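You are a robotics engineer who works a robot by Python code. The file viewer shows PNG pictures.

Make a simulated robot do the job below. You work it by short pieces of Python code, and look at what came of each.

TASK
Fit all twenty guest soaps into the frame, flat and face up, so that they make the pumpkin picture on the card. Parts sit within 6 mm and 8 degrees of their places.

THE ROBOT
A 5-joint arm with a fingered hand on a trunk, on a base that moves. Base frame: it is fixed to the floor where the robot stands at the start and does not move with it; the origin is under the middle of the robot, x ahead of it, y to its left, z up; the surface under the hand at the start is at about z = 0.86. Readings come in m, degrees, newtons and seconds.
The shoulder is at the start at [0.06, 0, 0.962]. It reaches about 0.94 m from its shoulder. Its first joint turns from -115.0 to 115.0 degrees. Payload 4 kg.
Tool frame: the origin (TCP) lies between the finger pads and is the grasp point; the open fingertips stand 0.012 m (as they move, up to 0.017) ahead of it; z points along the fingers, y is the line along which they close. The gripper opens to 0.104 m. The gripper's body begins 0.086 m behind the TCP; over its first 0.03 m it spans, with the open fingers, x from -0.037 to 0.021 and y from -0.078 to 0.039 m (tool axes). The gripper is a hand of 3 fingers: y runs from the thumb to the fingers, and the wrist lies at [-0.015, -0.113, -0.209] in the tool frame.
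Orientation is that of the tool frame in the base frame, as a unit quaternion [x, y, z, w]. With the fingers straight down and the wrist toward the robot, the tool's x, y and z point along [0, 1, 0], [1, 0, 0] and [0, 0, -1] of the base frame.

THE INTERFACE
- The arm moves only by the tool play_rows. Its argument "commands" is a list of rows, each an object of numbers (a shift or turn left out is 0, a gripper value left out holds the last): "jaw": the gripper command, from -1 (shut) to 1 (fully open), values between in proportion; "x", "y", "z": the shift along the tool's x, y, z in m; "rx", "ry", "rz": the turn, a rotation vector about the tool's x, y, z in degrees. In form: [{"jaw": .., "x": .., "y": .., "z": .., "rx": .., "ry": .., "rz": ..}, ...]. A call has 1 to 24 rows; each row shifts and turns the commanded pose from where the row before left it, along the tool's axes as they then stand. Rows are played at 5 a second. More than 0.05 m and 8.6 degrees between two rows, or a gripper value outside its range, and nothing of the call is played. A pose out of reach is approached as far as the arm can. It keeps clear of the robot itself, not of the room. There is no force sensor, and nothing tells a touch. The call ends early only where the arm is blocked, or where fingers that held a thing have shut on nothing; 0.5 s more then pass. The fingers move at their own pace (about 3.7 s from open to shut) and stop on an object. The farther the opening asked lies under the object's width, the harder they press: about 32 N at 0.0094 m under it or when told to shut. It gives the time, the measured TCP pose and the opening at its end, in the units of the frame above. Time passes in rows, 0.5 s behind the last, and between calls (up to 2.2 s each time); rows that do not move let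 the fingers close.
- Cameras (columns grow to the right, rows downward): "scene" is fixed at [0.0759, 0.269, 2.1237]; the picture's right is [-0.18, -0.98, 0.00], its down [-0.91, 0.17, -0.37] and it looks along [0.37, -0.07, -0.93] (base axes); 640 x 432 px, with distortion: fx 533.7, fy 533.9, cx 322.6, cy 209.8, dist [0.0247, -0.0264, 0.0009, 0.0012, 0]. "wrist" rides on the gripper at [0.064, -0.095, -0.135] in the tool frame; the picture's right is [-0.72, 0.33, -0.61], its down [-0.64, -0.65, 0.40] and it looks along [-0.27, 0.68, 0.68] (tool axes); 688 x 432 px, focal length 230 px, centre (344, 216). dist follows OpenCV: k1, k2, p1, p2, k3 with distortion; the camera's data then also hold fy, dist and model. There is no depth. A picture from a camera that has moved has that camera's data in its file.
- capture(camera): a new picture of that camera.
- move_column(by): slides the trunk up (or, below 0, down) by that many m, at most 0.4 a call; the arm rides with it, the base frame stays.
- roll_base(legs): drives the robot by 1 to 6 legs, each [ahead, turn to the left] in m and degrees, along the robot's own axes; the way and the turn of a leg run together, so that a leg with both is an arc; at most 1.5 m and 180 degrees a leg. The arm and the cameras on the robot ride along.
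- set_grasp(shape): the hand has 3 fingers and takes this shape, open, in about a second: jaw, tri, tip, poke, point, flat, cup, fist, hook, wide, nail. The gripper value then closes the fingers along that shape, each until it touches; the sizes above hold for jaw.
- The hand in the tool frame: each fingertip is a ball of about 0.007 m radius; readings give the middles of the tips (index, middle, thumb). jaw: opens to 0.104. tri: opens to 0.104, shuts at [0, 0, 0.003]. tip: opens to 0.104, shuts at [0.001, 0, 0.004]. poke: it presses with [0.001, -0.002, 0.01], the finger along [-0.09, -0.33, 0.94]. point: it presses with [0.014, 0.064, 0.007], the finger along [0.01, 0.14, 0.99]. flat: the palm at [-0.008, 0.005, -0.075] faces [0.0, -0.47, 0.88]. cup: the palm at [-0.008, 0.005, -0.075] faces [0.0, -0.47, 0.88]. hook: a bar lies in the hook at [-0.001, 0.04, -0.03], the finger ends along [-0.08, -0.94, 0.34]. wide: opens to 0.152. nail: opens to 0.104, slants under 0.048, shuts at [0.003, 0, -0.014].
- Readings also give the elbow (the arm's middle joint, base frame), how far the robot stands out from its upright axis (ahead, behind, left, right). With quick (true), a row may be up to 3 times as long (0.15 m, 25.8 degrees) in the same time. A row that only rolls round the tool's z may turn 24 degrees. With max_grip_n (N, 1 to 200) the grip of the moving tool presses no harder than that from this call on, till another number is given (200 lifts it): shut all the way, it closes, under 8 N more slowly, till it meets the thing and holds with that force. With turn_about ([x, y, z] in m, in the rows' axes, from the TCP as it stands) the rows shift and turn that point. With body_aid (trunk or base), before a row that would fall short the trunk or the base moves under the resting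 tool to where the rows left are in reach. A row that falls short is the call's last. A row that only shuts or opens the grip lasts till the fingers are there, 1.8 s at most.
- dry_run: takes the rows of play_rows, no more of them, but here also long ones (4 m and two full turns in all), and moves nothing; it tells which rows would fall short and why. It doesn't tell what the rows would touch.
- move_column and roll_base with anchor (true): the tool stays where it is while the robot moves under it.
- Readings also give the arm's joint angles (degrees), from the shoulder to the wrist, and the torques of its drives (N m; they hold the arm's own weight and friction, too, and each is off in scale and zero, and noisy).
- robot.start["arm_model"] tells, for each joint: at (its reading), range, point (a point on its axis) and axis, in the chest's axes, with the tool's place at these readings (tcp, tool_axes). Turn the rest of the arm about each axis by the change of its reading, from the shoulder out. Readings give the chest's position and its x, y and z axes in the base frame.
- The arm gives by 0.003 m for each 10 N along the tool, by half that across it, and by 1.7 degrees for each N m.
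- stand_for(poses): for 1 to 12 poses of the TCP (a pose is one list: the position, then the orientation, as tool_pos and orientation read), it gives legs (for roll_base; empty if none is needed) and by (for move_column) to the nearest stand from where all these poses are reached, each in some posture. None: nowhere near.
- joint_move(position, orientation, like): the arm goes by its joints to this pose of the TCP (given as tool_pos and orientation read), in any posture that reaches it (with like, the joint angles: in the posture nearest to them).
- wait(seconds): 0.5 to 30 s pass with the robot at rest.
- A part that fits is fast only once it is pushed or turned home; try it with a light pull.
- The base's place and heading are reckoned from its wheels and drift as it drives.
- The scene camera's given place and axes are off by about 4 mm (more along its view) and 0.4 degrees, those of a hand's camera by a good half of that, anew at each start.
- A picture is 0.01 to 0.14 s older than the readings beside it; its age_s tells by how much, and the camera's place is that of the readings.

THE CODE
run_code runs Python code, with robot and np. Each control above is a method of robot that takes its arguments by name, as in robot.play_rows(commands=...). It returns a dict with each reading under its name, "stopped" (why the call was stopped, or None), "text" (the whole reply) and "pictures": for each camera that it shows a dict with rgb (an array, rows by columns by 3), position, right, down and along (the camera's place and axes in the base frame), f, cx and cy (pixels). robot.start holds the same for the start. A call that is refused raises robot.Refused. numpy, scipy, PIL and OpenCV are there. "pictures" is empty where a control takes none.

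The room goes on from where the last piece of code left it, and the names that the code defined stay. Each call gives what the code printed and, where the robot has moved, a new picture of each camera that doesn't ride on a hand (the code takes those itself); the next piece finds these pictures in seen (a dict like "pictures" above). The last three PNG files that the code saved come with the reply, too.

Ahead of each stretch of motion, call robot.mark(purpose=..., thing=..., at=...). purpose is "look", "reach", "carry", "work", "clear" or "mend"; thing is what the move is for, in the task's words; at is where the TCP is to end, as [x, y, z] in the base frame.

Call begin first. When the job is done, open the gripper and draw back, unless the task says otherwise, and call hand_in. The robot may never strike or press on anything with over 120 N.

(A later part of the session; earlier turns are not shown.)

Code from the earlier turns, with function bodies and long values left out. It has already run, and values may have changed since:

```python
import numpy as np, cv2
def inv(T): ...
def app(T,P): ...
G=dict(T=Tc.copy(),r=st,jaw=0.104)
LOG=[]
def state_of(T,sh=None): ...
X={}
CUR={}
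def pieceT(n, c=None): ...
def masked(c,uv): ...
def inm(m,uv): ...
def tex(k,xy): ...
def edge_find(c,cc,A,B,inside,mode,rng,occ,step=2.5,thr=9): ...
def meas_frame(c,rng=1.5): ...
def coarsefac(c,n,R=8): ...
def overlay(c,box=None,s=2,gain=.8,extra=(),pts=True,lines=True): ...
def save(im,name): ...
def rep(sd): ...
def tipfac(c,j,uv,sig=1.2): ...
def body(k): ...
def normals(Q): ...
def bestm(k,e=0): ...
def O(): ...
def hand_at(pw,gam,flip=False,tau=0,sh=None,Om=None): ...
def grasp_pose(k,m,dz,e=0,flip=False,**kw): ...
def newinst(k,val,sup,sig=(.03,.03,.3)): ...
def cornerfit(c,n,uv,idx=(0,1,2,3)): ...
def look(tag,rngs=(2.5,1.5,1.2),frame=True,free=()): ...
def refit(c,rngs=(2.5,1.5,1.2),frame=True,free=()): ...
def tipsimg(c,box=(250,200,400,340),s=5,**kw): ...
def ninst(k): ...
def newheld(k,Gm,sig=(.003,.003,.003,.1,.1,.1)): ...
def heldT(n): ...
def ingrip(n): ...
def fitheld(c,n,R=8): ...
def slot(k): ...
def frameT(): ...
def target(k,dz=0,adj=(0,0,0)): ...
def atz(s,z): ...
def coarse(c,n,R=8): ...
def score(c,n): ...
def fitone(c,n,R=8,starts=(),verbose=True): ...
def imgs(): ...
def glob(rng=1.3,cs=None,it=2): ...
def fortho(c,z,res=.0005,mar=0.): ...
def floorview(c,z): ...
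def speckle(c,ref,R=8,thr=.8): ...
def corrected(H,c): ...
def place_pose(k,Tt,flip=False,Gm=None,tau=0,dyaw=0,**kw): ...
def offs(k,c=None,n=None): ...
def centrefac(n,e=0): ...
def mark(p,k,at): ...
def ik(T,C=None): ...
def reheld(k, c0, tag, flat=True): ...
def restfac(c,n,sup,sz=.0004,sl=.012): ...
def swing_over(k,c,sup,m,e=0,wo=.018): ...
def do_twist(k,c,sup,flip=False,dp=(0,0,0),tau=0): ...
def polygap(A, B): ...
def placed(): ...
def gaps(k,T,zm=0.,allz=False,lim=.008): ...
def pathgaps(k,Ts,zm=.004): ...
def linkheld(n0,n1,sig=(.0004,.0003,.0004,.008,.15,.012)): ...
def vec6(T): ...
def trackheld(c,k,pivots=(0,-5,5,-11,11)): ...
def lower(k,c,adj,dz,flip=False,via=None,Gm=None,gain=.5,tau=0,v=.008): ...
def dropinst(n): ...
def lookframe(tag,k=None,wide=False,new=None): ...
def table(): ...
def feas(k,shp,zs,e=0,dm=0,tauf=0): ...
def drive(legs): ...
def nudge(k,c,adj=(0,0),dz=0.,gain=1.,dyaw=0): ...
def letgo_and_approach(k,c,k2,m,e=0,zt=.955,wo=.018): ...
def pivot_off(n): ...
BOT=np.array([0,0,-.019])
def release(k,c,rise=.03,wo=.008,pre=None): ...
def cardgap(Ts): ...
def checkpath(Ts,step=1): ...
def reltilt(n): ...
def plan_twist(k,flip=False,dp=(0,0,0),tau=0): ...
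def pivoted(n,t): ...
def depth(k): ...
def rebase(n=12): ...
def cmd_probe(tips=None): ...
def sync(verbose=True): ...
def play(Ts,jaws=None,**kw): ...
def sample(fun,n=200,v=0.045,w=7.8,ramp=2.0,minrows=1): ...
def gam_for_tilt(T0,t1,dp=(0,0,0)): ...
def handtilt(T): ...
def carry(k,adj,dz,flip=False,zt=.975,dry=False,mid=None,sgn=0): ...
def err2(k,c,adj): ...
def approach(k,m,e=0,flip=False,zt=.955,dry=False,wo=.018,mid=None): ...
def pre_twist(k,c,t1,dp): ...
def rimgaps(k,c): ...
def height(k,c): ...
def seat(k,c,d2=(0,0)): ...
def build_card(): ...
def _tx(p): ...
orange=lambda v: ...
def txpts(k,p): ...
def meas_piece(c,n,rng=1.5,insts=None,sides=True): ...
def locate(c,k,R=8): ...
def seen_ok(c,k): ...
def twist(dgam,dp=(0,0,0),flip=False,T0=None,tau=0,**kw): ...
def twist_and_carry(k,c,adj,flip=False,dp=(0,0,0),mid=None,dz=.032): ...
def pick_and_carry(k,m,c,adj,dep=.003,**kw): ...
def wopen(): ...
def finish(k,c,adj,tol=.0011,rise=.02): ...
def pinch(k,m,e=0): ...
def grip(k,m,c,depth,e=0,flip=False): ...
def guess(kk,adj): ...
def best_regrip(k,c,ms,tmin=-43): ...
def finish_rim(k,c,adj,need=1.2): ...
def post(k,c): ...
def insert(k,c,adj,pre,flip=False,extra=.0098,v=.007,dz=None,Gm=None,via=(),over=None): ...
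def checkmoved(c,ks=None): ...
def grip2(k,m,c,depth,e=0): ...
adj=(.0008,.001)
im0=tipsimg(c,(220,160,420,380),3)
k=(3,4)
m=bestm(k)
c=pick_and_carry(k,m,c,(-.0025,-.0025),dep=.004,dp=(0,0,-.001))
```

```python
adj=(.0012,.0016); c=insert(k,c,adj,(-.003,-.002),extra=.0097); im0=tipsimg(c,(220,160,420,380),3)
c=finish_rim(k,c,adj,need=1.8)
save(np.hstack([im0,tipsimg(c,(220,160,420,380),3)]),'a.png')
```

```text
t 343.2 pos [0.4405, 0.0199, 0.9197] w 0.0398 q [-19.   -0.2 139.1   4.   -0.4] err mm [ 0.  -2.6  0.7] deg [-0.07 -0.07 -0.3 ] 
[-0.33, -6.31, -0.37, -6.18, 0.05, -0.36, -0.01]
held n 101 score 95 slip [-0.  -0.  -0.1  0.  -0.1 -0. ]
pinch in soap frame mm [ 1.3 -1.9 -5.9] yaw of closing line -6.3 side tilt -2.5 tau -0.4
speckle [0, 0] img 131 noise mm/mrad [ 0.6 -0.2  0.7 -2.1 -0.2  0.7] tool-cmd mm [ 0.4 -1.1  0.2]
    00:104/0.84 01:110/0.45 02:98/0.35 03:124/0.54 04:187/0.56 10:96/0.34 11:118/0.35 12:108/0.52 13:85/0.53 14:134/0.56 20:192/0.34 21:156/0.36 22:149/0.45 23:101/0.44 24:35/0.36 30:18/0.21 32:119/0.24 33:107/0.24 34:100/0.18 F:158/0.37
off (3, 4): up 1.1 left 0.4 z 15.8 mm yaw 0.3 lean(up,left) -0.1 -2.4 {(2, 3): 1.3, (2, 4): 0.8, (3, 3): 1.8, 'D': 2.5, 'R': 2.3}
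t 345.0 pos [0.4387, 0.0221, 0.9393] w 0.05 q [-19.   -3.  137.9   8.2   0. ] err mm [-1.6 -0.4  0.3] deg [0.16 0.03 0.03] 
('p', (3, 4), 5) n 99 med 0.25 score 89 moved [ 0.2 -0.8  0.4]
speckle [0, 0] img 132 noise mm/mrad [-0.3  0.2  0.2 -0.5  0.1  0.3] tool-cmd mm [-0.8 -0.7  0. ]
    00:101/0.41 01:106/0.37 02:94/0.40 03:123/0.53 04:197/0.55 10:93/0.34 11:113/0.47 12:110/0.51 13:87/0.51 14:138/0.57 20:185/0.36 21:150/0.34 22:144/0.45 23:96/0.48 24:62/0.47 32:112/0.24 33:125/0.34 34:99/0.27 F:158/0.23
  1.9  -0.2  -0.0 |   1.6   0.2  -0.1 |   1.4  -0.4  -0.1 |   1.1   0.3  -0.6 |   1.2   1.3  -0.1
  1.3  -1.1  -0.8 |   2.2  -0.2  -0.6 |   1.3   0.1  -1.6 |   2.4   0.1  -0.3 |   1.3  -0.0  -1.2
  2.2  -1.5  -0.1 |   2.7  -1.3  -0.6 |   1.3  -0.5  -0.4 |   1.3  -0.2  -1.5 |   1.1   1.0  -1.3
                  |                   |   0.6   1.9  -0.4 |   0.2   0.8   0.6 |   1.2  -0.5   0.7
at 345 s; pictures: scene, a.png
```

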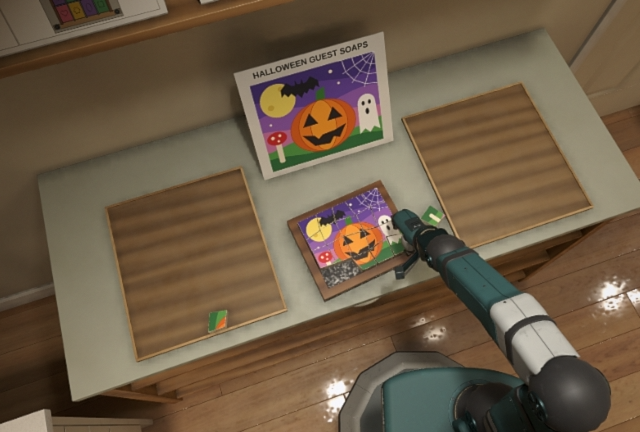

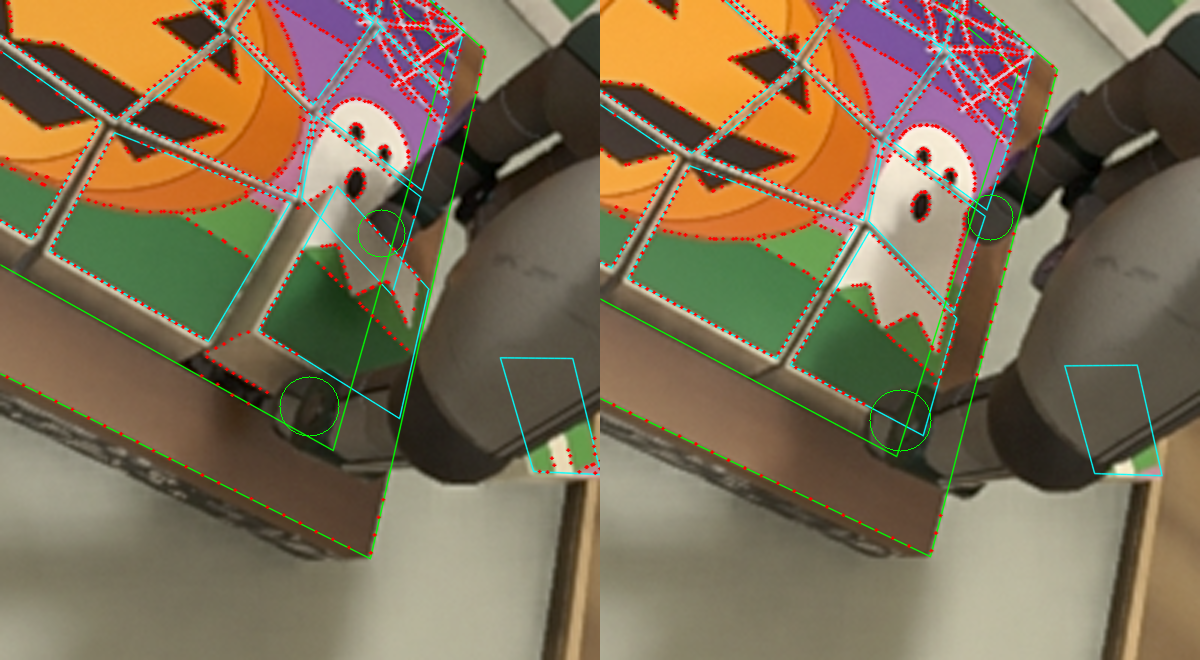

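```python
k=(3,1); m=bestm(k)+180; c=approach(k,m); save(tipsimg(c,(160,120,440,360),3),'a.png'); assert seen_ok(c,k)
sd=glob(cs=LOG[-1:])
c=pick_and_carry(k,m,c,(-.001,.006),dep=.0033,flip=True,dp=(.022,.003,-.0005),dz=.036); post(k,c)
```

```text
tilt -14.6 w 0.0376 rows 14 card 0.248 [-70.6  26.9 101.3  12.3 -23.4]
t 348.1 pos [0.3356, 0.4738, 0.9222] w 0.0545 q [-70.6  27.2 100.7  13.  -23.3] err mm [1.1 0.8 2.8] deg [0.26 0.25 0.01] 
sync [-0.7  0.2  0.1] [-0.01  0.03  0.03]
img 133 noise mm/mrad [ 0.4 -0.4  0.7 -0.1  0.1  0.1] tool-cmd mm [1.5 0.2 1.5]
    31:127/0.18
score 121 of 127
t 350.5 pos [0.3347, 0.4728, 0.8904] w 0.0341 q [-70.7  29.8 102.2   8.8 -23.1] err mm [ 0.8 -0.6 -1.7] deg [0.16 0.24 0.07] 
w 0.0376 [[0.0005, 0.024, 0.0041], [-0.0089, -0.0042, -0.0512], [-0.0003, -0.0256, 0.0033]]
img 134 noise mm/mrad [0. 0. 0. 0. 0. 0.] tool-cmd mm [ 0.1 -0.5 -1.1]
    
('g', (3, 1), 1) n 90 med 0.19 score 86 moved [ 1.7 -0.1  0.1 -0.3 -0.   0.1]
pinch in soap frame mm [-1.3 -0.8 -4.6] yaw of closing line 177.3 side tilt -14.5 tau 0.1
place tilt 17.9 to 26.4 swivel -54.0 [ -44.9   37.8   86.    96.7 -151.7] (0, True)
t 353.6 pos [0.3573, 0.4741, 0.8898] w 0.0341 q [-65.7  29.8 107.6  -1.6  39.4] err mm [-0.4 -0.1 -1.3] deg [ 0.25 -0.02 -0.11] 
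[-0.32, -11.67, -0.34, -6.3, 0.05, -0.36, -0.1]
img 135 noise mm/mrad [0. 0. 0. 0. 0. 0.] tool-cmd mm [-0.2 -0.4 -1.2]
    
('g', (3, 1), 2) n 73 med 0.19 score 71 moved [-0.3  0.6 -0.8 -0.2  1.1  1.4]
pinch in soap frame mm [-0.9 -1.4 -3.8] yaw of closing line 175.9 side tilt 26.2 tau 1.2
soap at [0.3603 0.4674 0.8903] up dir -151.1 lean 1.1
pinch in soap frame mm [-1.6 -1.5 -4.8] yaw of closing line 176.1 side tilt 26.4 tau 0.5
tilt 19.0 lean 0.6
0 24 10.4 {} card 0.250
t 358.6 pos [0.3969, 0.1528, 0.9397] w 0.0341 q [ -44.6   35.8   85.4   99.7 -150.3] err mm [ 0.9 -2.3 -0.6] deg [ 0.04 -0.    0.11] 
held n 101 score 96 slip [ 0.3 -0.   0.1  0.2  9.1  0. ]
pinch in soap frame mm [-1.6 -1.2 -4.8] yaw of closing line 176.0 side tilt 17.3 tau 0.3
moved (1, 2) [ 0.7 -0.2 -0.3] score 47->98
moved (3, 4) [0.4 0.1 0.2] score 75->89
speckle [0, 0] img 136 noise mm/mrad [-0.5  0.3  0.1  0.2 -0.1 -0.4] tool-cmd mm [ 0.  -2.2 -0.3]
    02:10/1.93 03:55/0.21 04:8/0.56 10:35/0.32 11:79/0.19 12:142/0.75 13:181/0.52 14:177/0.54 20:167/0.53 21:116/0.37 22:131/0.55 23:135/0.45 24:80/0.69 30:82/0.37 31:102/0.19 32:100/0.50 33:128/0.57 34:105/0.36 F:81/0.19
off (3, 1): up -1.8 left 3.3 z 35.6 mm yaw -0.0 lean(up,left) 0.4 1.7 {(2, 0): 5.9, (2, 1): 6.3, (2, 2): 6.1, (3, 2): 3.4, 'D': -0.2}
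[-0.16, -12.5, -0.29, -5.91, 0.05, 0.69, 0.0]
off (3, 1): up -1.7 left 3.3 z 35.6 mm yaw -0.1 lean(up,left) 0.1 1.6 {(2, 0): 5.7, (2, 1): 6.1, (2, 2): 6.1, (3, 2): 3.5, 'D': -0.1}
pivot off 1.0 centroid [-0.2 -0.4]
  1.9  -0.2  -0.1 |   1.6   0.2  -0.2 |   1.4  -0.4  -0.2 |   1.1   0.3  -0.6 |   1.2   1.3  -0.0
  1.3  -1.1  -0.6 |   2.2  -0.2  -0.6 |   1.9  -0.4  -1.9 |   2.3   0.1  -0.3 |   1.3  -0.0  -1.2
  2.2  -1.5  -0.1 |   2.6  -1.2  -0.6 |   1.2  -0.4  -0.4 |   1.2  -0.2  -1.5 |   1.1   1.0  -1.3
                  |                   |   0.6   2.0  -0.5 |   0.2   0.8   0.6 |   1.6  -0.6   0.9
at 359 s; pictures: scene, a.png
```

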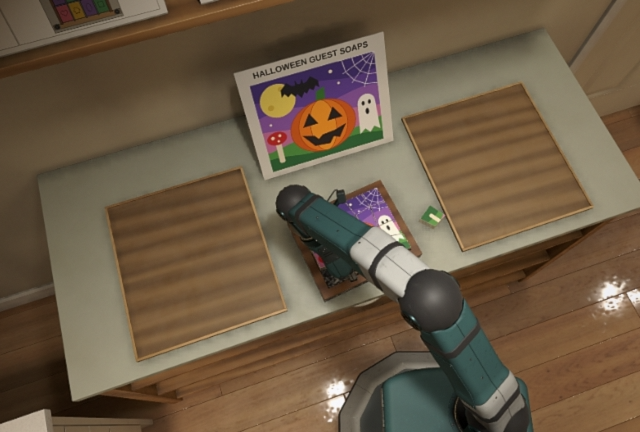

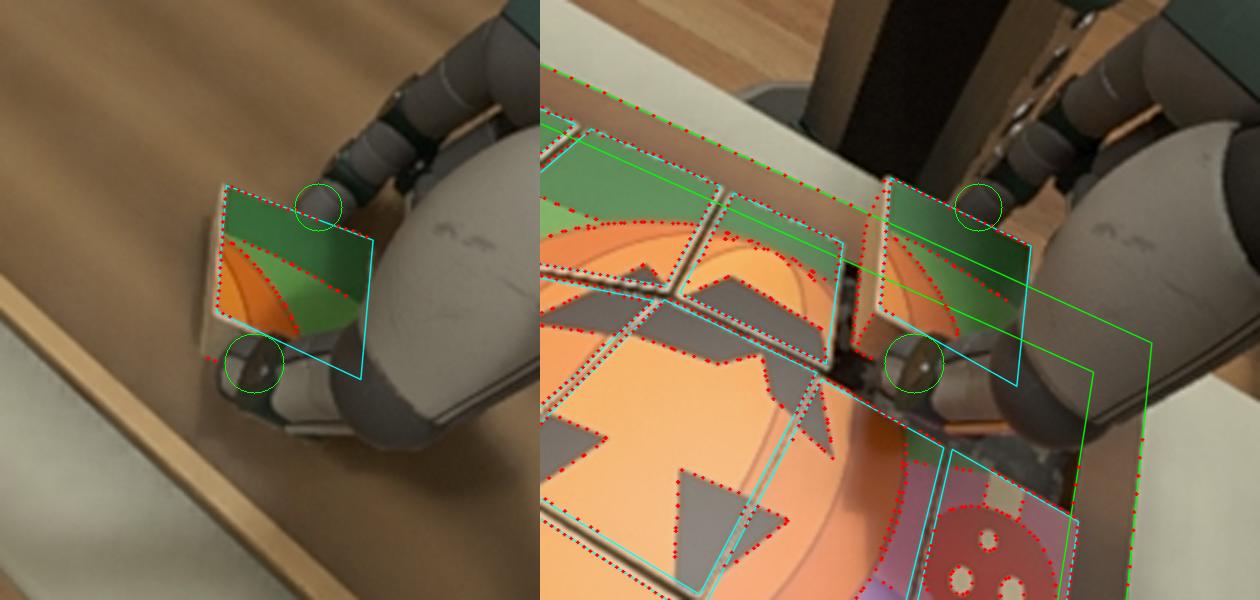

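```python
adj=(.0013,-.0008); c=insert(k,c,adj,(-.0005,.0062),flip=True,extra=.0098,over=(.0015,-.0022)); im0=tipsimg(c,(220,160,420,380),3)
c=finish_rim(k,c,adj,need=1.5)
save(np.hstack([im0,tipsimg(c,(220,160,420,380),3)]),'a.png')
```

```text
t 360.9 pos [0.4, 0.1499, 0.9196] w 0.0347 q [ -43.8   37.4   86.3   96.9 -151.3] err mm [0.2 0.5 0.7] deg [0.03 0.08 0.22] 
[-0.47, -12.85, -0.38, -5.97, 0.04, 0.77, 0.0]
held n 72 score 65 slip [ 0.5  0.1 -0.  -0.3  1.5  0.7]
pinch in soap frame mm [-1.5 -0.7 -5. ] yaw of closing line 176.8 side tilt 15.9 tau 0.1
moved (3, 2) [ 1.6 -2.8 -1.4] score 18->86
moved (3, 3) [ 0.8 -1.3 -1.4] score 56->110
speckle [0, 0] img 137 noise mm/mrad [-0.1 -0.2 -0.2  1.2  0.   0.1] tool-cmd mm [-0.  -0.6  0. ]
    02:9/1.96 03:52/0.24 10:38/0.36 11:103/0.26 12:154/0.81 13:183/0.41 14:158/0.62 20:160/0.53 21:129/0.58 22:150/0.55 23:143/0.46 24:83/0.61 30:73/0.38 31:75/0.21 32:96/0.33 33:130/0.35 34:112/0.36 F:82/0.25
off (3, 1): up 1.1 left -2.3 z 14.7 mm yaw -0.9 lean(up,left) 0.1 2.5 {(2, 0): 3.2, (2, 1): 2.8, (2, 2): 2.0, (3, 2): 0.5, 'D': 2.3}
t 362.8 pos [0.3992, 0.1506, 0.9386] w 0.0437 q [ -43.9   35.9   85.3   99.4 -151.3] err mm [-0.7  1.1 -0.2] deg [0.1  0.15 0.16] 
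('p', (3, 1), 5) n 68 med 0.37 score 57 moved [ 0.1 -0.1 -0.7]
moved (1, 2) [-0.1  0.6  0.2] score 74->125
speckle [0, 0] img 138 noise mm/mrad [-0.1 -0.6  0.1  1.2  0.5  1. ] tool-cmd mm [ 0.   0.2 -0.2]
    02:17/1.53 03:67/0.26 04:27/0.32 10:36/0.40 11:96/0.19 12:142/0.39 13:172/0.28 14:195/0.39 20:158/0.52 21:127/0.68 22:120/0.49 23:136/0.38 24:77/0.53 30:95/0.37 31:68/0.38 32:101/0.36 33:124/0.40 34:108/0.38 F:89/0.21
  1.9  -0.2  -0.1 |   1.6   0.2  -0.2 |   1.4  -0.4  -0.2 |   1.1   0.3  -0.5 |   1.2   1.4  -0.0
  1.4  -1.1  -0.5 |   2.2  -0.2  -0.6 |   1.9   0.2  -1.8 |   2.3   0.1  -0.3 |   1.4  -0.0  -1.2
  2.2  -1.5  -0.0 |   2.6  -1.2  -0.5 |   1.2  -0.4  -0.4 |   1.2  -0.3  -1.5 |   1.1   0.9  -1.3
                  |   1.2  -2.3  -1.6 |   1.4  -1.2  -1.9 |   0.6  -0.7  -0.8 |   1.6  -0.7   0.7
at 363 s; pictures: scene, a.png
```

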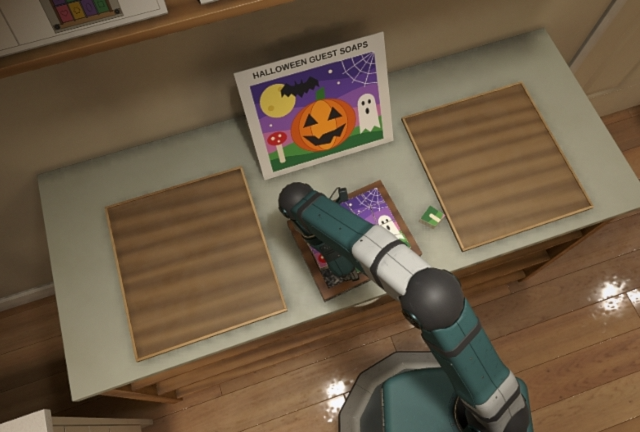

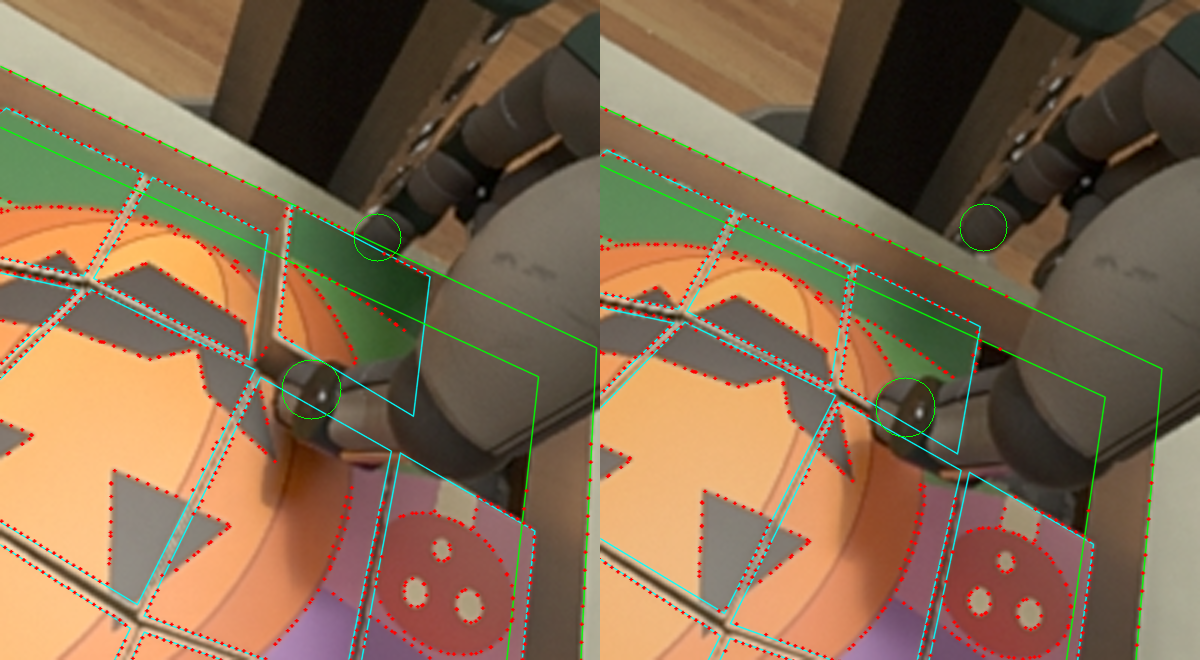

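```python
k=(3,0); m=bestm(k)+180
def frameclear(Ts):
    pts=np.array([[0,.04,.004,.01],[0,-.04,.004,.01],[0,-.05,-.03,.015],[0,-.04,-.06,.022],[0,.05,-.03,.012],[0,-.02,-.1,.045],[.064,-.095,-.135,.03]]); best=np.full(len(pts),9.)
    for T in Ts:
        P=app(inv(frameT())@inv(O())@T,pts[:,:3]); d=np.maximum(np.c_[np.abs(P[:,:2])-X['Fd'][:2]/2,P[:,2]],0); d2=np.maximum(np.c_[np.abs(P[:,:2])-X['Fd'][:2]/2-.02,P[:,2]+.0135],0)
        best=np.minimum(best,np.minimum(np.linalg.norm(d,axis=1),np.linalg.norm(d2,axis=1))-pts[:,3])
    return best.round(3)
Ts=approach(k,m,dry=True,mid=(.495,-.07)); fc=frameclear(Ts); print(fc,frameclear([grasp_pose(k,m,-.004)[0]])); assert fc.min()>.008
c=approach(k,m,mid=(.495,-.07)); save(overlay(c,None,1.5),'a.png'); print(seen_ok(c,k))
```

```text
tilt -39.2 w 0.0420 rows 23 card 0.197 [ -9.6   6.9 141.  -19.6 -53.6]
[0.022 0.023 0.051 0.062 0.04  0.048 0.077] [0.047 0.08  0.061 0.043 0.024 0.024 0.057]
tilt -39.2 w 0.0420 rows 23 card 0.197 [ -9.6   6.9 141.  -19.6 -53.6]
t 367.7 pos [0.4994, -0.0799, 0.9107] w 0.0584 q [ -9.7   7.  140.9 -19.3 -53.6] err mm [ 0.3 -0.7  0.1] deg [ 0.13  0.11 -0.29] 
img 139 noise mm/mrad [ 0.6  0.1 -0.9  1.1  1.8  0.7] tool-cmd mm [-0.2 -0.1 -0. ]
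    02:45/0.52 03:75/0.39 04:82/0.38 12:30/0.50 13:74/0.36 14:88/0.35 23:70/0.44 24:67/0.35 30:143/0.38 33:65/0.83 34:152/0.52 F:57/0.41
score 127 of 143
True
at 368 s; pictures: scene, a.png
```

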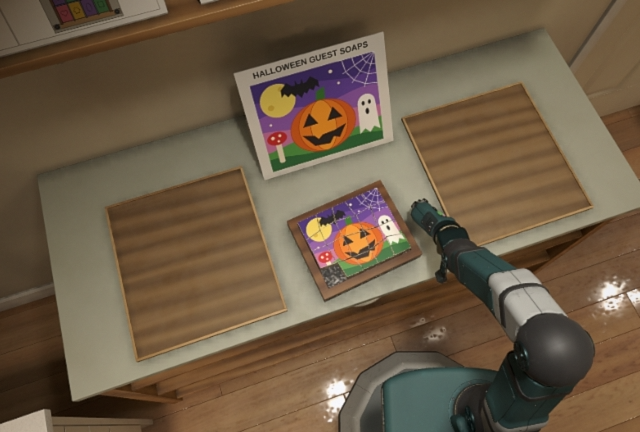

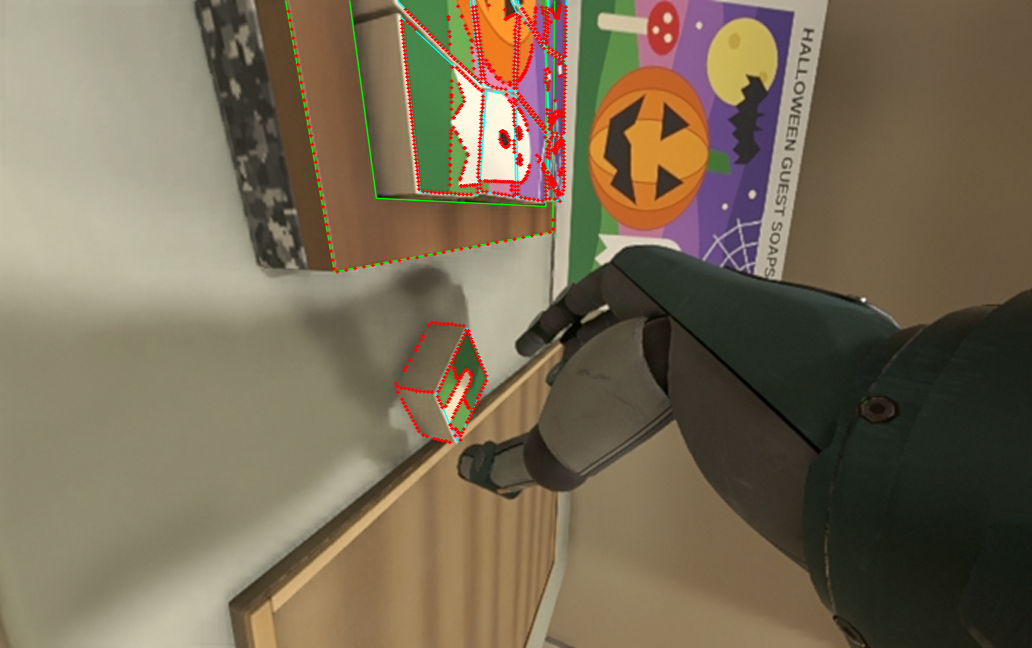

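```python
sd=glob(cs=LOG[-1:])
T=pieceT(CUR[k],c); print(T.round(4)); print(state_of(G['T']))
from PIL import Image
Image.fromarray(c['rgb'] if 'rgb' in c else robot.capture(camera='wrist')['pictures']['wrist']['rgb']).resize((1376,864)).save('b.png')
```

```text
[[-0.7409  0.6716  0.      0.499 ]
 [-0.6716 -0.7409  0.     -0.0884]
 [ 0.      0.      1.      0.8834]
 [ 0.      0.      0.      1.    ]]
[  0.499       -0.07933333   0.91075    -14.74402436 -53.58374406]
at 368 s; pictures: b.png
```

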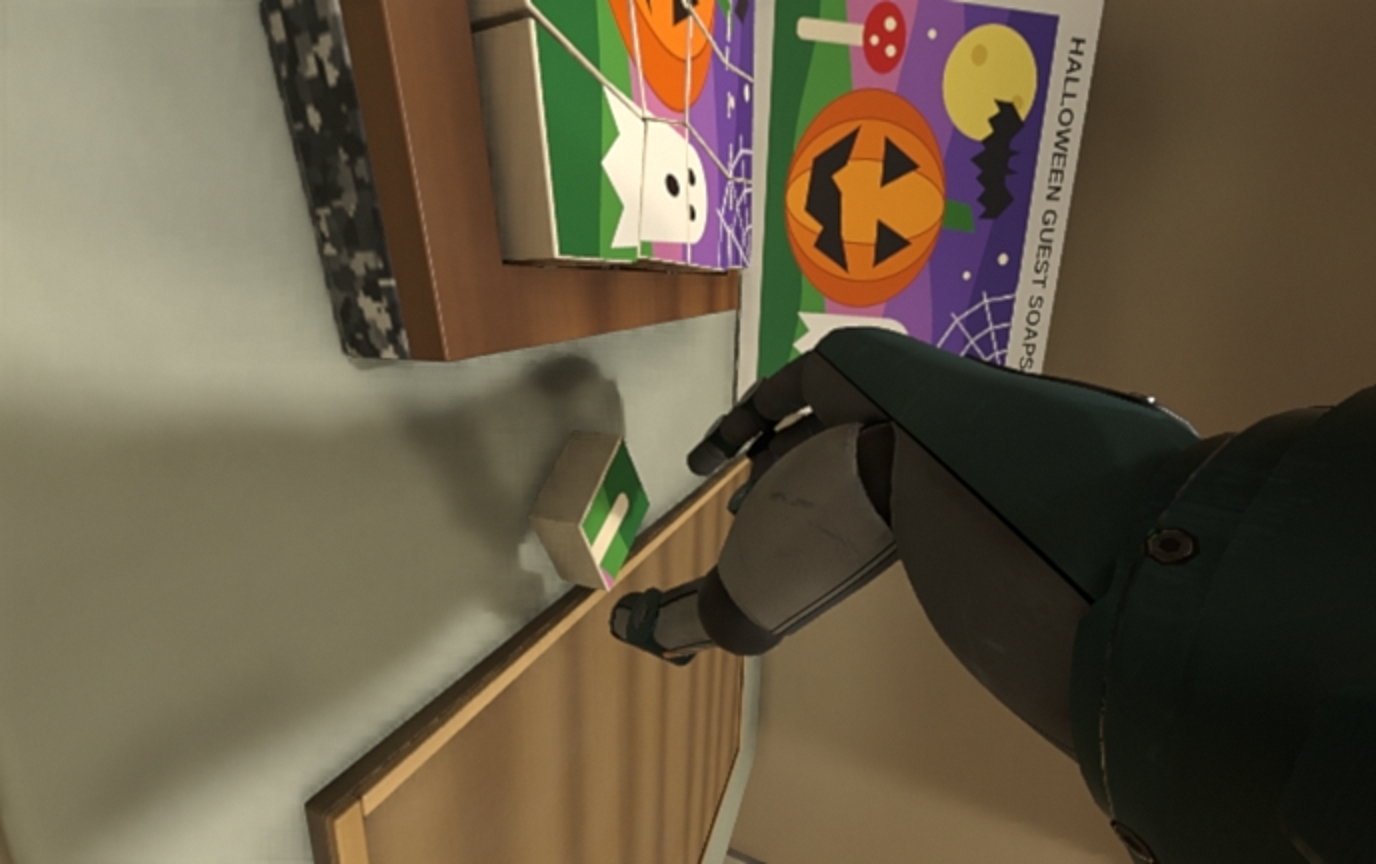

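```python
H,t,w=grasp_pose(k,m,-.0033,0,False)
mark('reach',k,H[:3,3])
c=grip2(k,m,c,.0033); G['c']=c
print(depth(k),score(c,CUR[k])); ingrip(CUR[k])
dp=np.array((0,.015,-.0005))
d=plan_twist(k,True,dp); Ts=twist(d,dp,w=7); print(len(Ts),checkpath(Ts),frameclear(Ts))
Gm=heldT(CUR[k]); B=body(k); print(B)
for T in Ts[::2]+[Ts[-1]]:
    P=app(T@Gm,np.c_[B[:,:2],np.zeros(len(B))]); print(state_of(T).round(3),P[:,1].min().round(4),P[:,1].max().round(4))
```

```text
t 370.1 pos [0.4976, -0.079, 0.8834] w 0.0399 q [ -9.7  11.7 141.7 -24.9 -53.7] err mm [-1.5  0.1  0. ] deg [ 0.06 -0.01 -0.36] 
w 0.0420 [[-0.0003, 0.0265, 0.0042], [-0.0092, -0.0038, -0.0513], [0.0002, -0.0278, 0.0027]]
img 140 noise mm/mrad [ 0.8 -0.6  0.1  2.2  1.4 -1.1] tool-cmd mm [-1.8  0.1 -0. ]
    02:23/0.15 03:62/0.34 04:44/0.57 12:16/0.62 13:69/0.34 14:60/0.30 23:57/0.61 24:60/0.49 33:47/0.33 34:156/0.24 F:53/0.38
('g', (3, 0), 1) n 112 med 0.38 score 96 moved [ 1.1  1.1 -0.4  0.1 -0.1  1.2]
pinch in soap frame mm [ 0.6 -2.3 -2.8] yaw of closing line 175.9 side tilt -39.0 tau 0.3
0.002808386610035376 96.1532984359883
pinch in soap frame mm [ 0.6 -2.3 -2.8] yaw of closing line 175.9 side tilt -39.0 tau 0.3
place tilt 25.9 to 34.4 swivel -82.4 [ -51.3   44.9   76.3  102.9 -141.1] (0, True)
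19 True [0.045 0.015 0.016 0.038 0.024 0.026 0.058]
[[ 0.02388062  0.02085982]
 [ 0.01949974 -0.01878272]
 [-0.02042584 -0.02431145]
 [-0.02053444  0.02091332]]
[  0.499  -0.078   0.884 -13.8   -52.081] -0.1124 -0.0492
[  0.5    -0.073   0.884  -8.625 -42.502] -0.1073 -0.0454
[  0.5    -0.07    0.884  -4.101 -30.259] -0.1021 -0.0444
[  0.501  -0.069   0.884  -1.344 -17.705] -0.0963 -0.0462
[ 0.501 -0.068  0.884 -0.105 -5.014] -0.0898 -0.05
[ 0.501 -0.068  0.884 -0.252  7.725] -0.0882 -0.0545
[ 0.5   -0.068  0.884 -1.807 20.444] -0.0892 -0.0526
[ 0.5   -0.068  0.883 -4.945 33.012] -0.0894 -0.0515
[ 0.499 -0.068  0.883 -9.908 45.17 ] -0.0886 -0.0513
[  0.499  -0.068   0.883 -11.762  48.653] -0.0883 -0.0513
[  0.499  -0.068   0.883 -11.762  48.653] -0.0883 -0.0513
at 370 s; pictures: scene, a.png
```

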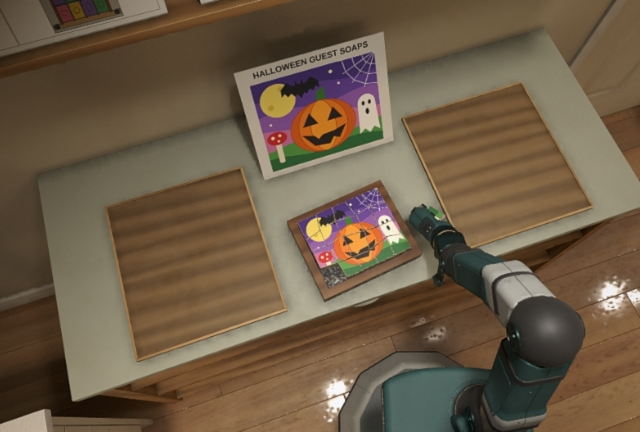

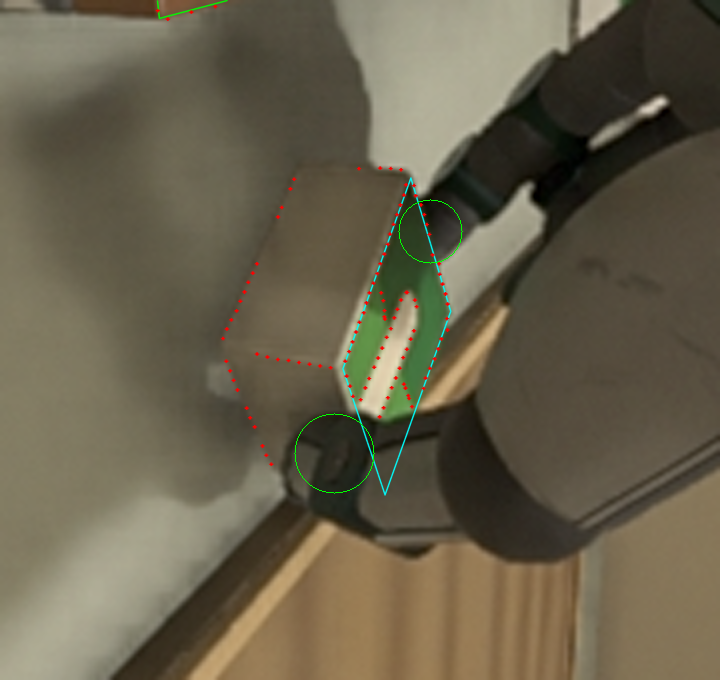

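```python
t0=reltilt(CUR[k]); c=do_twist(k,c,G['sup'],flip=True,dp=dp); d=reltilt(CUR[k])-t0
G['im1']=tipsimg(c,(240,170,420,370),3); G['c']=c; save(G['im1'],'a.png')
print(depth(k),score(c,CUR[k]),d)
Ts=carry(k,(-.002,.003,0),.036,flip=True,sgn=1,dry=True); Gm=heldT(CUR[k]); print(frameclear(Ts))
for T in Ts: print(state_of(T).round(3),app(T@Gm,BOT).round(3),round(np.degrees(np.arccos((T@Gm)[2,2])),1))
```

```text
place tilt 25.9 to 34.4 swivel -82.4 [ -51.3   44.9   76.3  102.9 -141.1] (0, True)
t 374.4 pos [0.4984, -0.0681, 0.8826] w 0.0393 q [ -4.1  12.5 143.1 -24.3  48.6] err mm [-0.6  0.1 -0.2] deg [ 0.11 -0.05 -0.07] 
[0.69, -7.27, -0.41, -4.42, 0.07, -0.21, -0.14]
img 141 noise mm/mrad [-0.6 -0.7 -0.4  1.7 -0.4  1.4] tool-cmd mm [-0.7 -1.2  0.5]
    03:165/0.55 04:249/0.35 13:152/0.72 14:181/0.26 23:94/0.86 24:118/0.50 33:18/0.97 34:142/0.43 F:61/0.59
('g', (3, 0), 2) n 85 med 0.19 score 82 moved [ 0.5 -1.2 -0.  -0.2  0.2  0.9]
pinch in soap frame mm [ 0.1 -1.1 -2.8] yaw of closing line 175.0 side tilt 34.1 tau 0.5
soap at [ 0.4973 -0.0758  0.8828] up dir 141.8 lean 0.4
pinch in soap frame mm [-0.1 -1.2 -3.1] yaw of closing line 175.0 side tilt 34.3 tau 0.2
0.0031309067774780764 81.45696748688106 73.2937202930641
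tilt 25.6 lean 0.4
0 24 13.4 {} card 0.193
[0.028 0.013 0.021 0.044 0.048 0.065 0.106]
[  0.498  -0.066   0.893 -11.731  48.651] [ 0.499 -0.065  0.874] 0.2
[  0.495  -0.06    0.917 -11.731  48.651] [ 0.496 -0.058  0.898] 0.2
[  0.487  -0.04    0.949 -11.731  48.651] [ 0.488 -0.039  0.93 ] 0.2
[ 0.476 -0.013  0.965 -8.106 41.209] [ 0.475 -0.014  0.946] 6.5
[ 0.468  0.004  0.969 -3.234 31.21 ] [0.467 0.    0.951] 14.8
[ 0.462  0.018  0.972  1.629 21.229] [0.46  0.012 0.954] 22.4
[ 0.457  0.031  0.973  6.453 11.329] [0.454 0.023 0.956] 29.3
[ 0.451  0.044  0.974 11.233  1.518] [0.45  0.034 0.958] 35.2
[ 0.446  0.056  0.975 15.982 -8.231] [0.446 0.045 0.959] 40.2
[  0.441   0.068   0.975  20.706 -17.926] [0.442 0.055 0.961] 44.1
[  0.436   0.079   0.975  25.42  -27.6  ] [0.439 0.066 0.961] 46.8
[  0.431   0.091   0.975  30.128 -37.264] [0.436 0.078 0.962] 48.4
[  0.427   0.102   0.975  34.842 -46.939] [0.433 0.09  0.962] 48.8
[  0.422   0.113   0.975  39.58  -56.665] [0.43  0.102 0.962] 47.9
[  0.417   0.124   0.974  44.356 -66.468] [0.426 0.114 0.961] 45.8
[  0.412   0.135   0.974  49.186 -76.38 ] [0.422 0.127 0.96 ] 42.4
[  0.408   0.146   0.974  54.086 -86.436] [0.418 0.14  0.958] 37.9
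[  0.403   0.157   0.973  59.067 -96.661] [0.412 0.153 0.957] 32.3
[   0.399    0.168    0.972   64.154 -107.101] [0.407 0.166 0.954] 25.7
[   0.394    0.178    0.97    69.37  -117.807] [0.4   0.177 0.952] 18.3
[   0.391    0.186    0.965   74.767 -128.884] [0.394 0.187 0.947] 10.9
[   0.388    0.192    0.957   78.947 -137.464] [0.389 0.193 0.938] 8.0
[   0.387    0.195    0.946   80.816 -141.299] [0.387 0.196 0.927] 8.7
[   0.387    0.195    0.942   80.921 -141.514] [0.387 0.196 0.923] 8.8
at 374 s; pictures: scene, a.png
```

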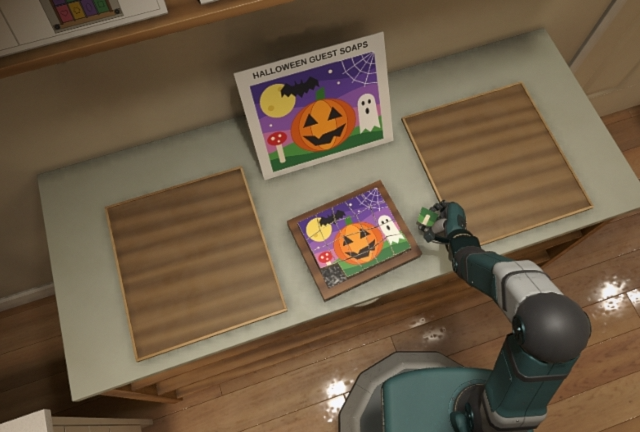

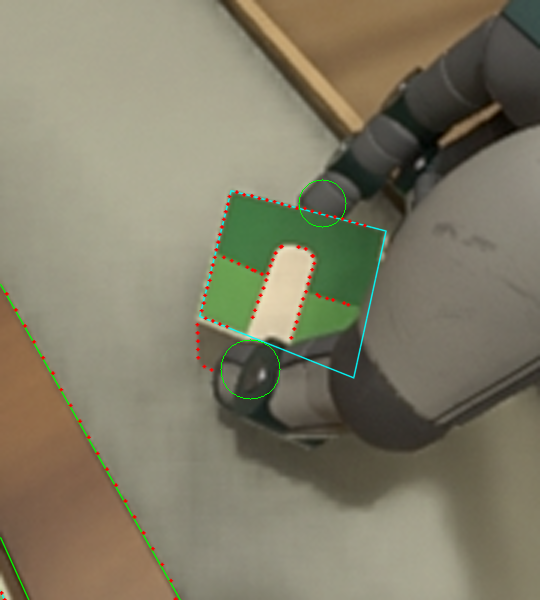

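```python
c=carry(k,(-.002,.003,0),.036,flip=True,sgn=1)
save(tipsimg(c,(200,170,440,370),4),'a.png'); post(k,c)
```

```text
tilt 25.6 lean 0.4
0 24 13.4 {} card 0.193
t 379.7 pos [0.3872, 0.1951, 0.9412] w 0.04 q [ -50.2   41.3   77.4  105.3 -141.6] err mm [-0.   0.3 -0.6] deg [ 0.03  0.03 -0.3 ] 
held n 83 score 76 slip [-0.2  0.2 -0.1  0.5  8.1 -0. ]
pinch in soap frame mm [ 0.  -1.4 -3.1] yaw of closing line 174.8 side tilt 26.2 tau -0.2
moved (0, 2) [-0.2 -1.   0.1] score 13->45
speckle [0, 0] img 142 noise mm/mrad [-0.7 -0.3 -0.1  1.2 -0.2  1.6] tool-cmd mm [-0.  -0.1  0.2]
    02:44/0.07 03:53/0.26 10:36/0.34 11:108/0.35 12:172/0.42 13:161/0.34 14:111/0.23 20:132/0.33 21:127/0.39 22:164/0.35 23:133/0.43 24:76/0.36 30:83/0.21 31:96/0.28 32:105/0.36 33:124/0.44 34:103/0.37 F:75/0.21
off (3, 0): up -1.8 left 3.5 z 36.2 mm yaw 0.4 lean(up,left) -0.2 -0.6 {(2, 0): 5.9, (2, 1): 7.0, (3, 1): 7.5, 'D': -0.5, 'L': -2.0}
[-0.2, -13.94, -0.34, -5.97, 0.05, 0.72, -0.01]
off (3, 0): up -1.9 left 3.5 z 36.0 mm yaw 0.5 lean(up,left) -0.3 -0.4 {(2, 0): 5.9, (2, 1): 7.0, (3, 1): 7.5, 'D': -0.6, 'L': -1.9}
pivot off 1.0 centroid [0.1 0. ]
  1.9  -0.2  -0.1 |   1.6   0.1  -0.2 |   0.9  -1.3  -0.2 |   1.1   0.3  -0.5 |   1.2   1.4  -0.1
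  1.4  -1.1  -0.5 |   2.3  -0.2  -0.6 |   1.8   0.2  -1.6 |   2.2   0.1  -0.3 |   1.4  -0.0  -1.2
  2.2  -1.5  -0.1 |   2.6  -1.2  -0.5 |   1.2  -0.5  -0.4 |   1.2  -0.3  -1.4 |   1.1   0.9  -1.3
                  |   1.0  -2.5  -1.7 |   1.4  -1.2  -1.9 |   0.5  -0.8  -0.5 |   1.4  -0.5   0.5
at 380 s; pictures: scene, a.png
```

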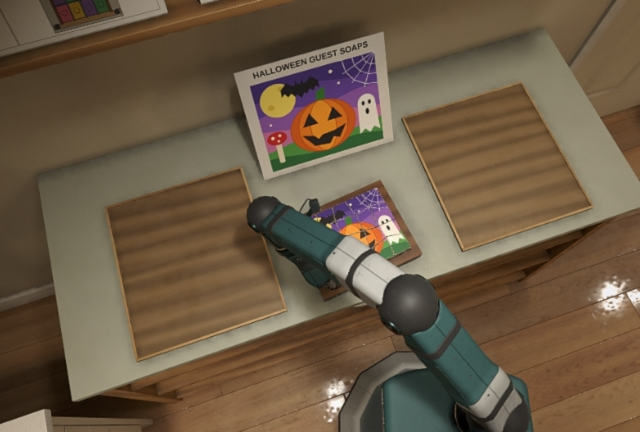

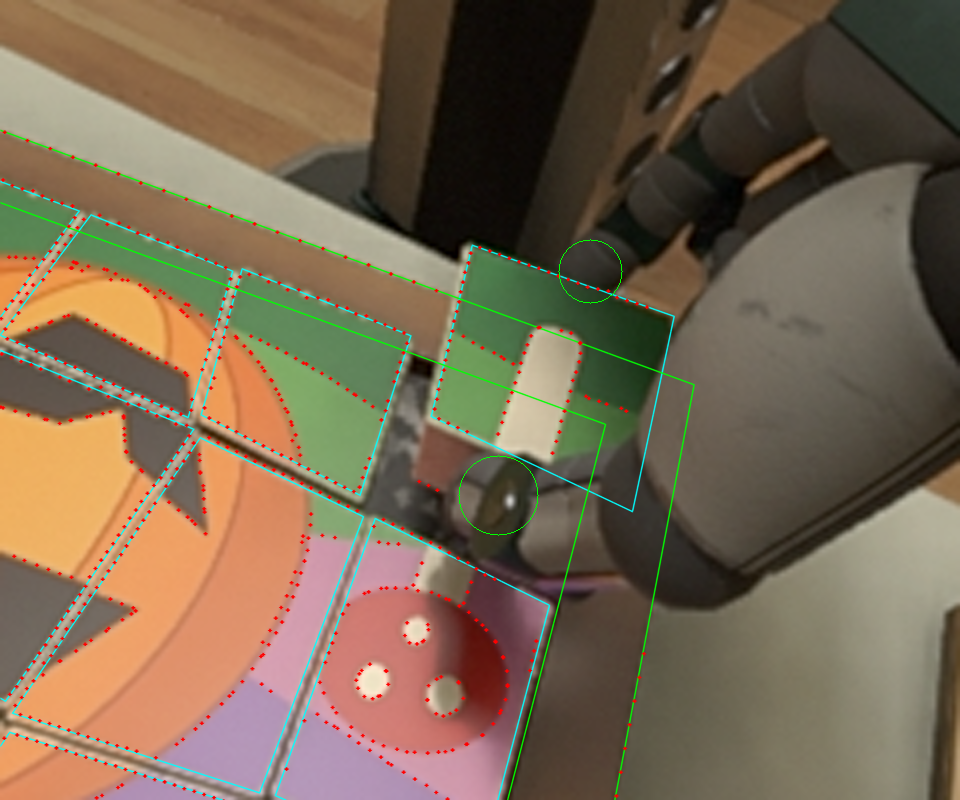

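```python
adj=(.0012,-.001); c=insert(k,c,adj,(-.002,.003),flip=True,extra=.0098); save(tipsimg(c,(200,170,440,370),4),'a.png'); print(rimgaps(k,c),err2(k,c,adj),height(k,c))
```

```text
t 381.5 pos [0.392, 0.1916, 0.92] w 0.04 q [ -49.6   43.1   78.3  102.3 -141.8] err mm [0.3 0.5 1.3] deg [0.13 0.27 0.06] 
[-0.59, -14.05, -0.32, -5.46, 0.06, 0.68, -0.06]
held n 78 score 73 slip [-0.1  0.1  0.2  0.3 -0.9  0.4]
pinch in soap frame mm [ 0.2 -1.5 -2.8] yaw of closing line 174.9 side tilt 27.0 tau -0.8
speckle [0, 0] img 143 noise mm/mrad [-1.1  0.8  0.4  1.3 -1.2  0.4] tool-cmd mm [-0.4  0.7 -0.2]
    02:52/0.11 03:41/0.20 10:48/0.44 11:114/0.20 12:181/0.40 13:154/0.34 14:78/0.29 20:93/0.33 21:140/0.34 22:170/0.36 23:143/0.43 24:81/0.36 30:78/0.22 31:101/0.19 32:111/0.27 33:133/0.38 34:107/0.36 F:76/0.38
off (3, 0): up 1.0 left 0.1 z 12.4 mm yaw -0.2 lean(up,left) -1.1 -1.5 {(2, 0): 2.7, (2, 1): 3.5, (3, 1): 4.1, 'D': 2.6, 'L': 1.4}
{'D': 2.6, 'L': 1.4} [ 0.00019322 -0.00108302] 0.012431455634626984
at 381 s; pictures: scene, a.png
```

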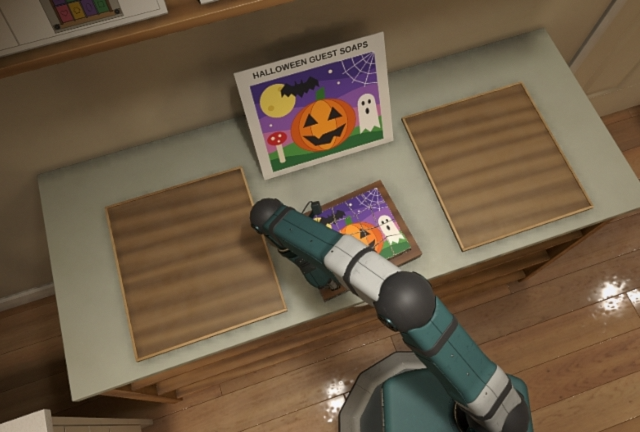

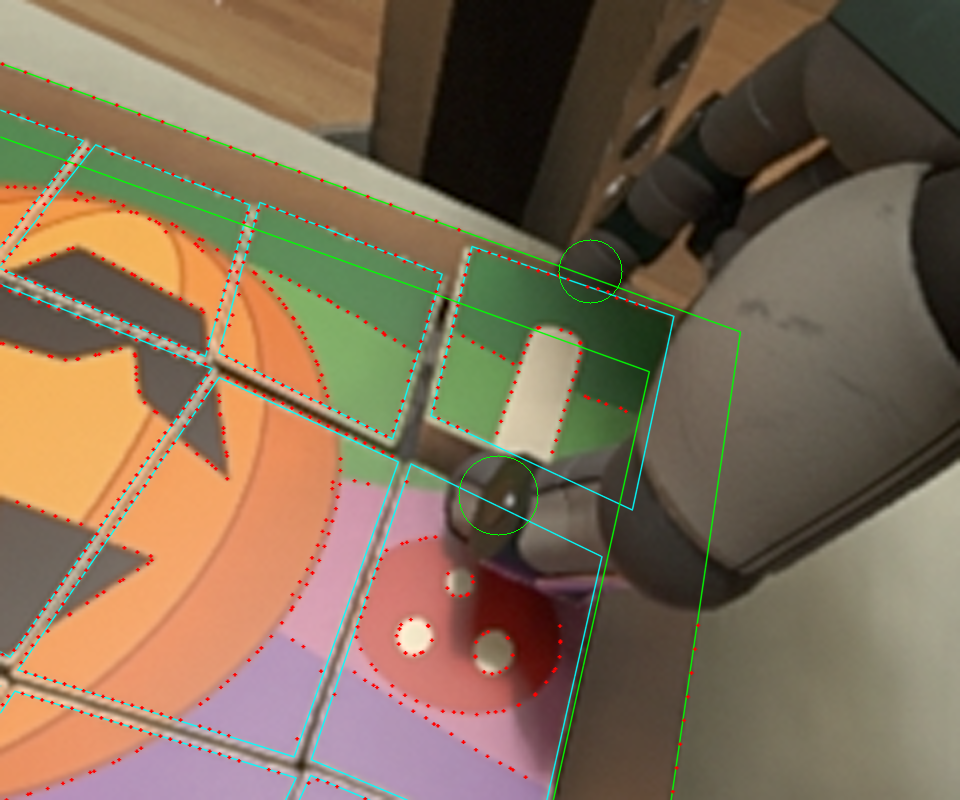

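```python
c=release(k,c,rise=.02,wo=wopen(),pre=(0,-.0014,0)); save(tipsimg(c,(160,170,440,400),4),'a.png')
```

```text
t 383.8 pos [0.3909, 0.1891, 0.938] w 0.0475 q [ -49.3   41.3   77.9  104.5 -142. ] err mm [-1.1 -0.8 -0.8] deg [-0.05 -0.    0.01] 
('p', (3, 0), 5) n 58 med 0.44 score 49 moved [ 0.1 -1.1 -1.2]
speckle [0, 0] img 144 noise mm/mrad [-0.3 -0.7 -0.1  2.2  0.1 -0. ] tool-cmd mm [-0.4 -0.9 -0.1]
    02:44/0.04 03:62/0.21 10:44/0.31 11:98/0.24 12:180/0.41 13:172/0.22 14:120/0.21 20:103/0.32 21:112/0.37 22:164/0.36 23:132/0.38 24:77/0.36 30:58/0.44 31:98/0.32 32:106/0.38 33:126/0.49 34:103/0.36 F:83/0.22
  1.9  -0.2  -0.1 |   1.6   0.1  -0.2 |   0.9  -1.4  -0.2 |   1.1   0.3  -0.5 |   1.2   1.4  -0.1
  1.4  -1.1  -0.4 |   2.3  -0.2  -0.5 |   1.8   0.2  -1.5 |   2.2   0.1  -0.3 |   1.4  -0.0  -1.3
  2.2  -1.5  -0.1 |   2.5  -1.2  -0.5 |   1.2  -0.5  -0.4 |   1.2  -0.3  -1.4 |   1.1   0.9  -1.3
  0.8  -2.4  -1.4 |   1.0  -2.6  -1.8 |   1.4  -1.2  -1.8 |   0.5  -0.7  -0.5 |   1.4  -0.5   0.5
at 384 s; pictures: scene, a.png
```

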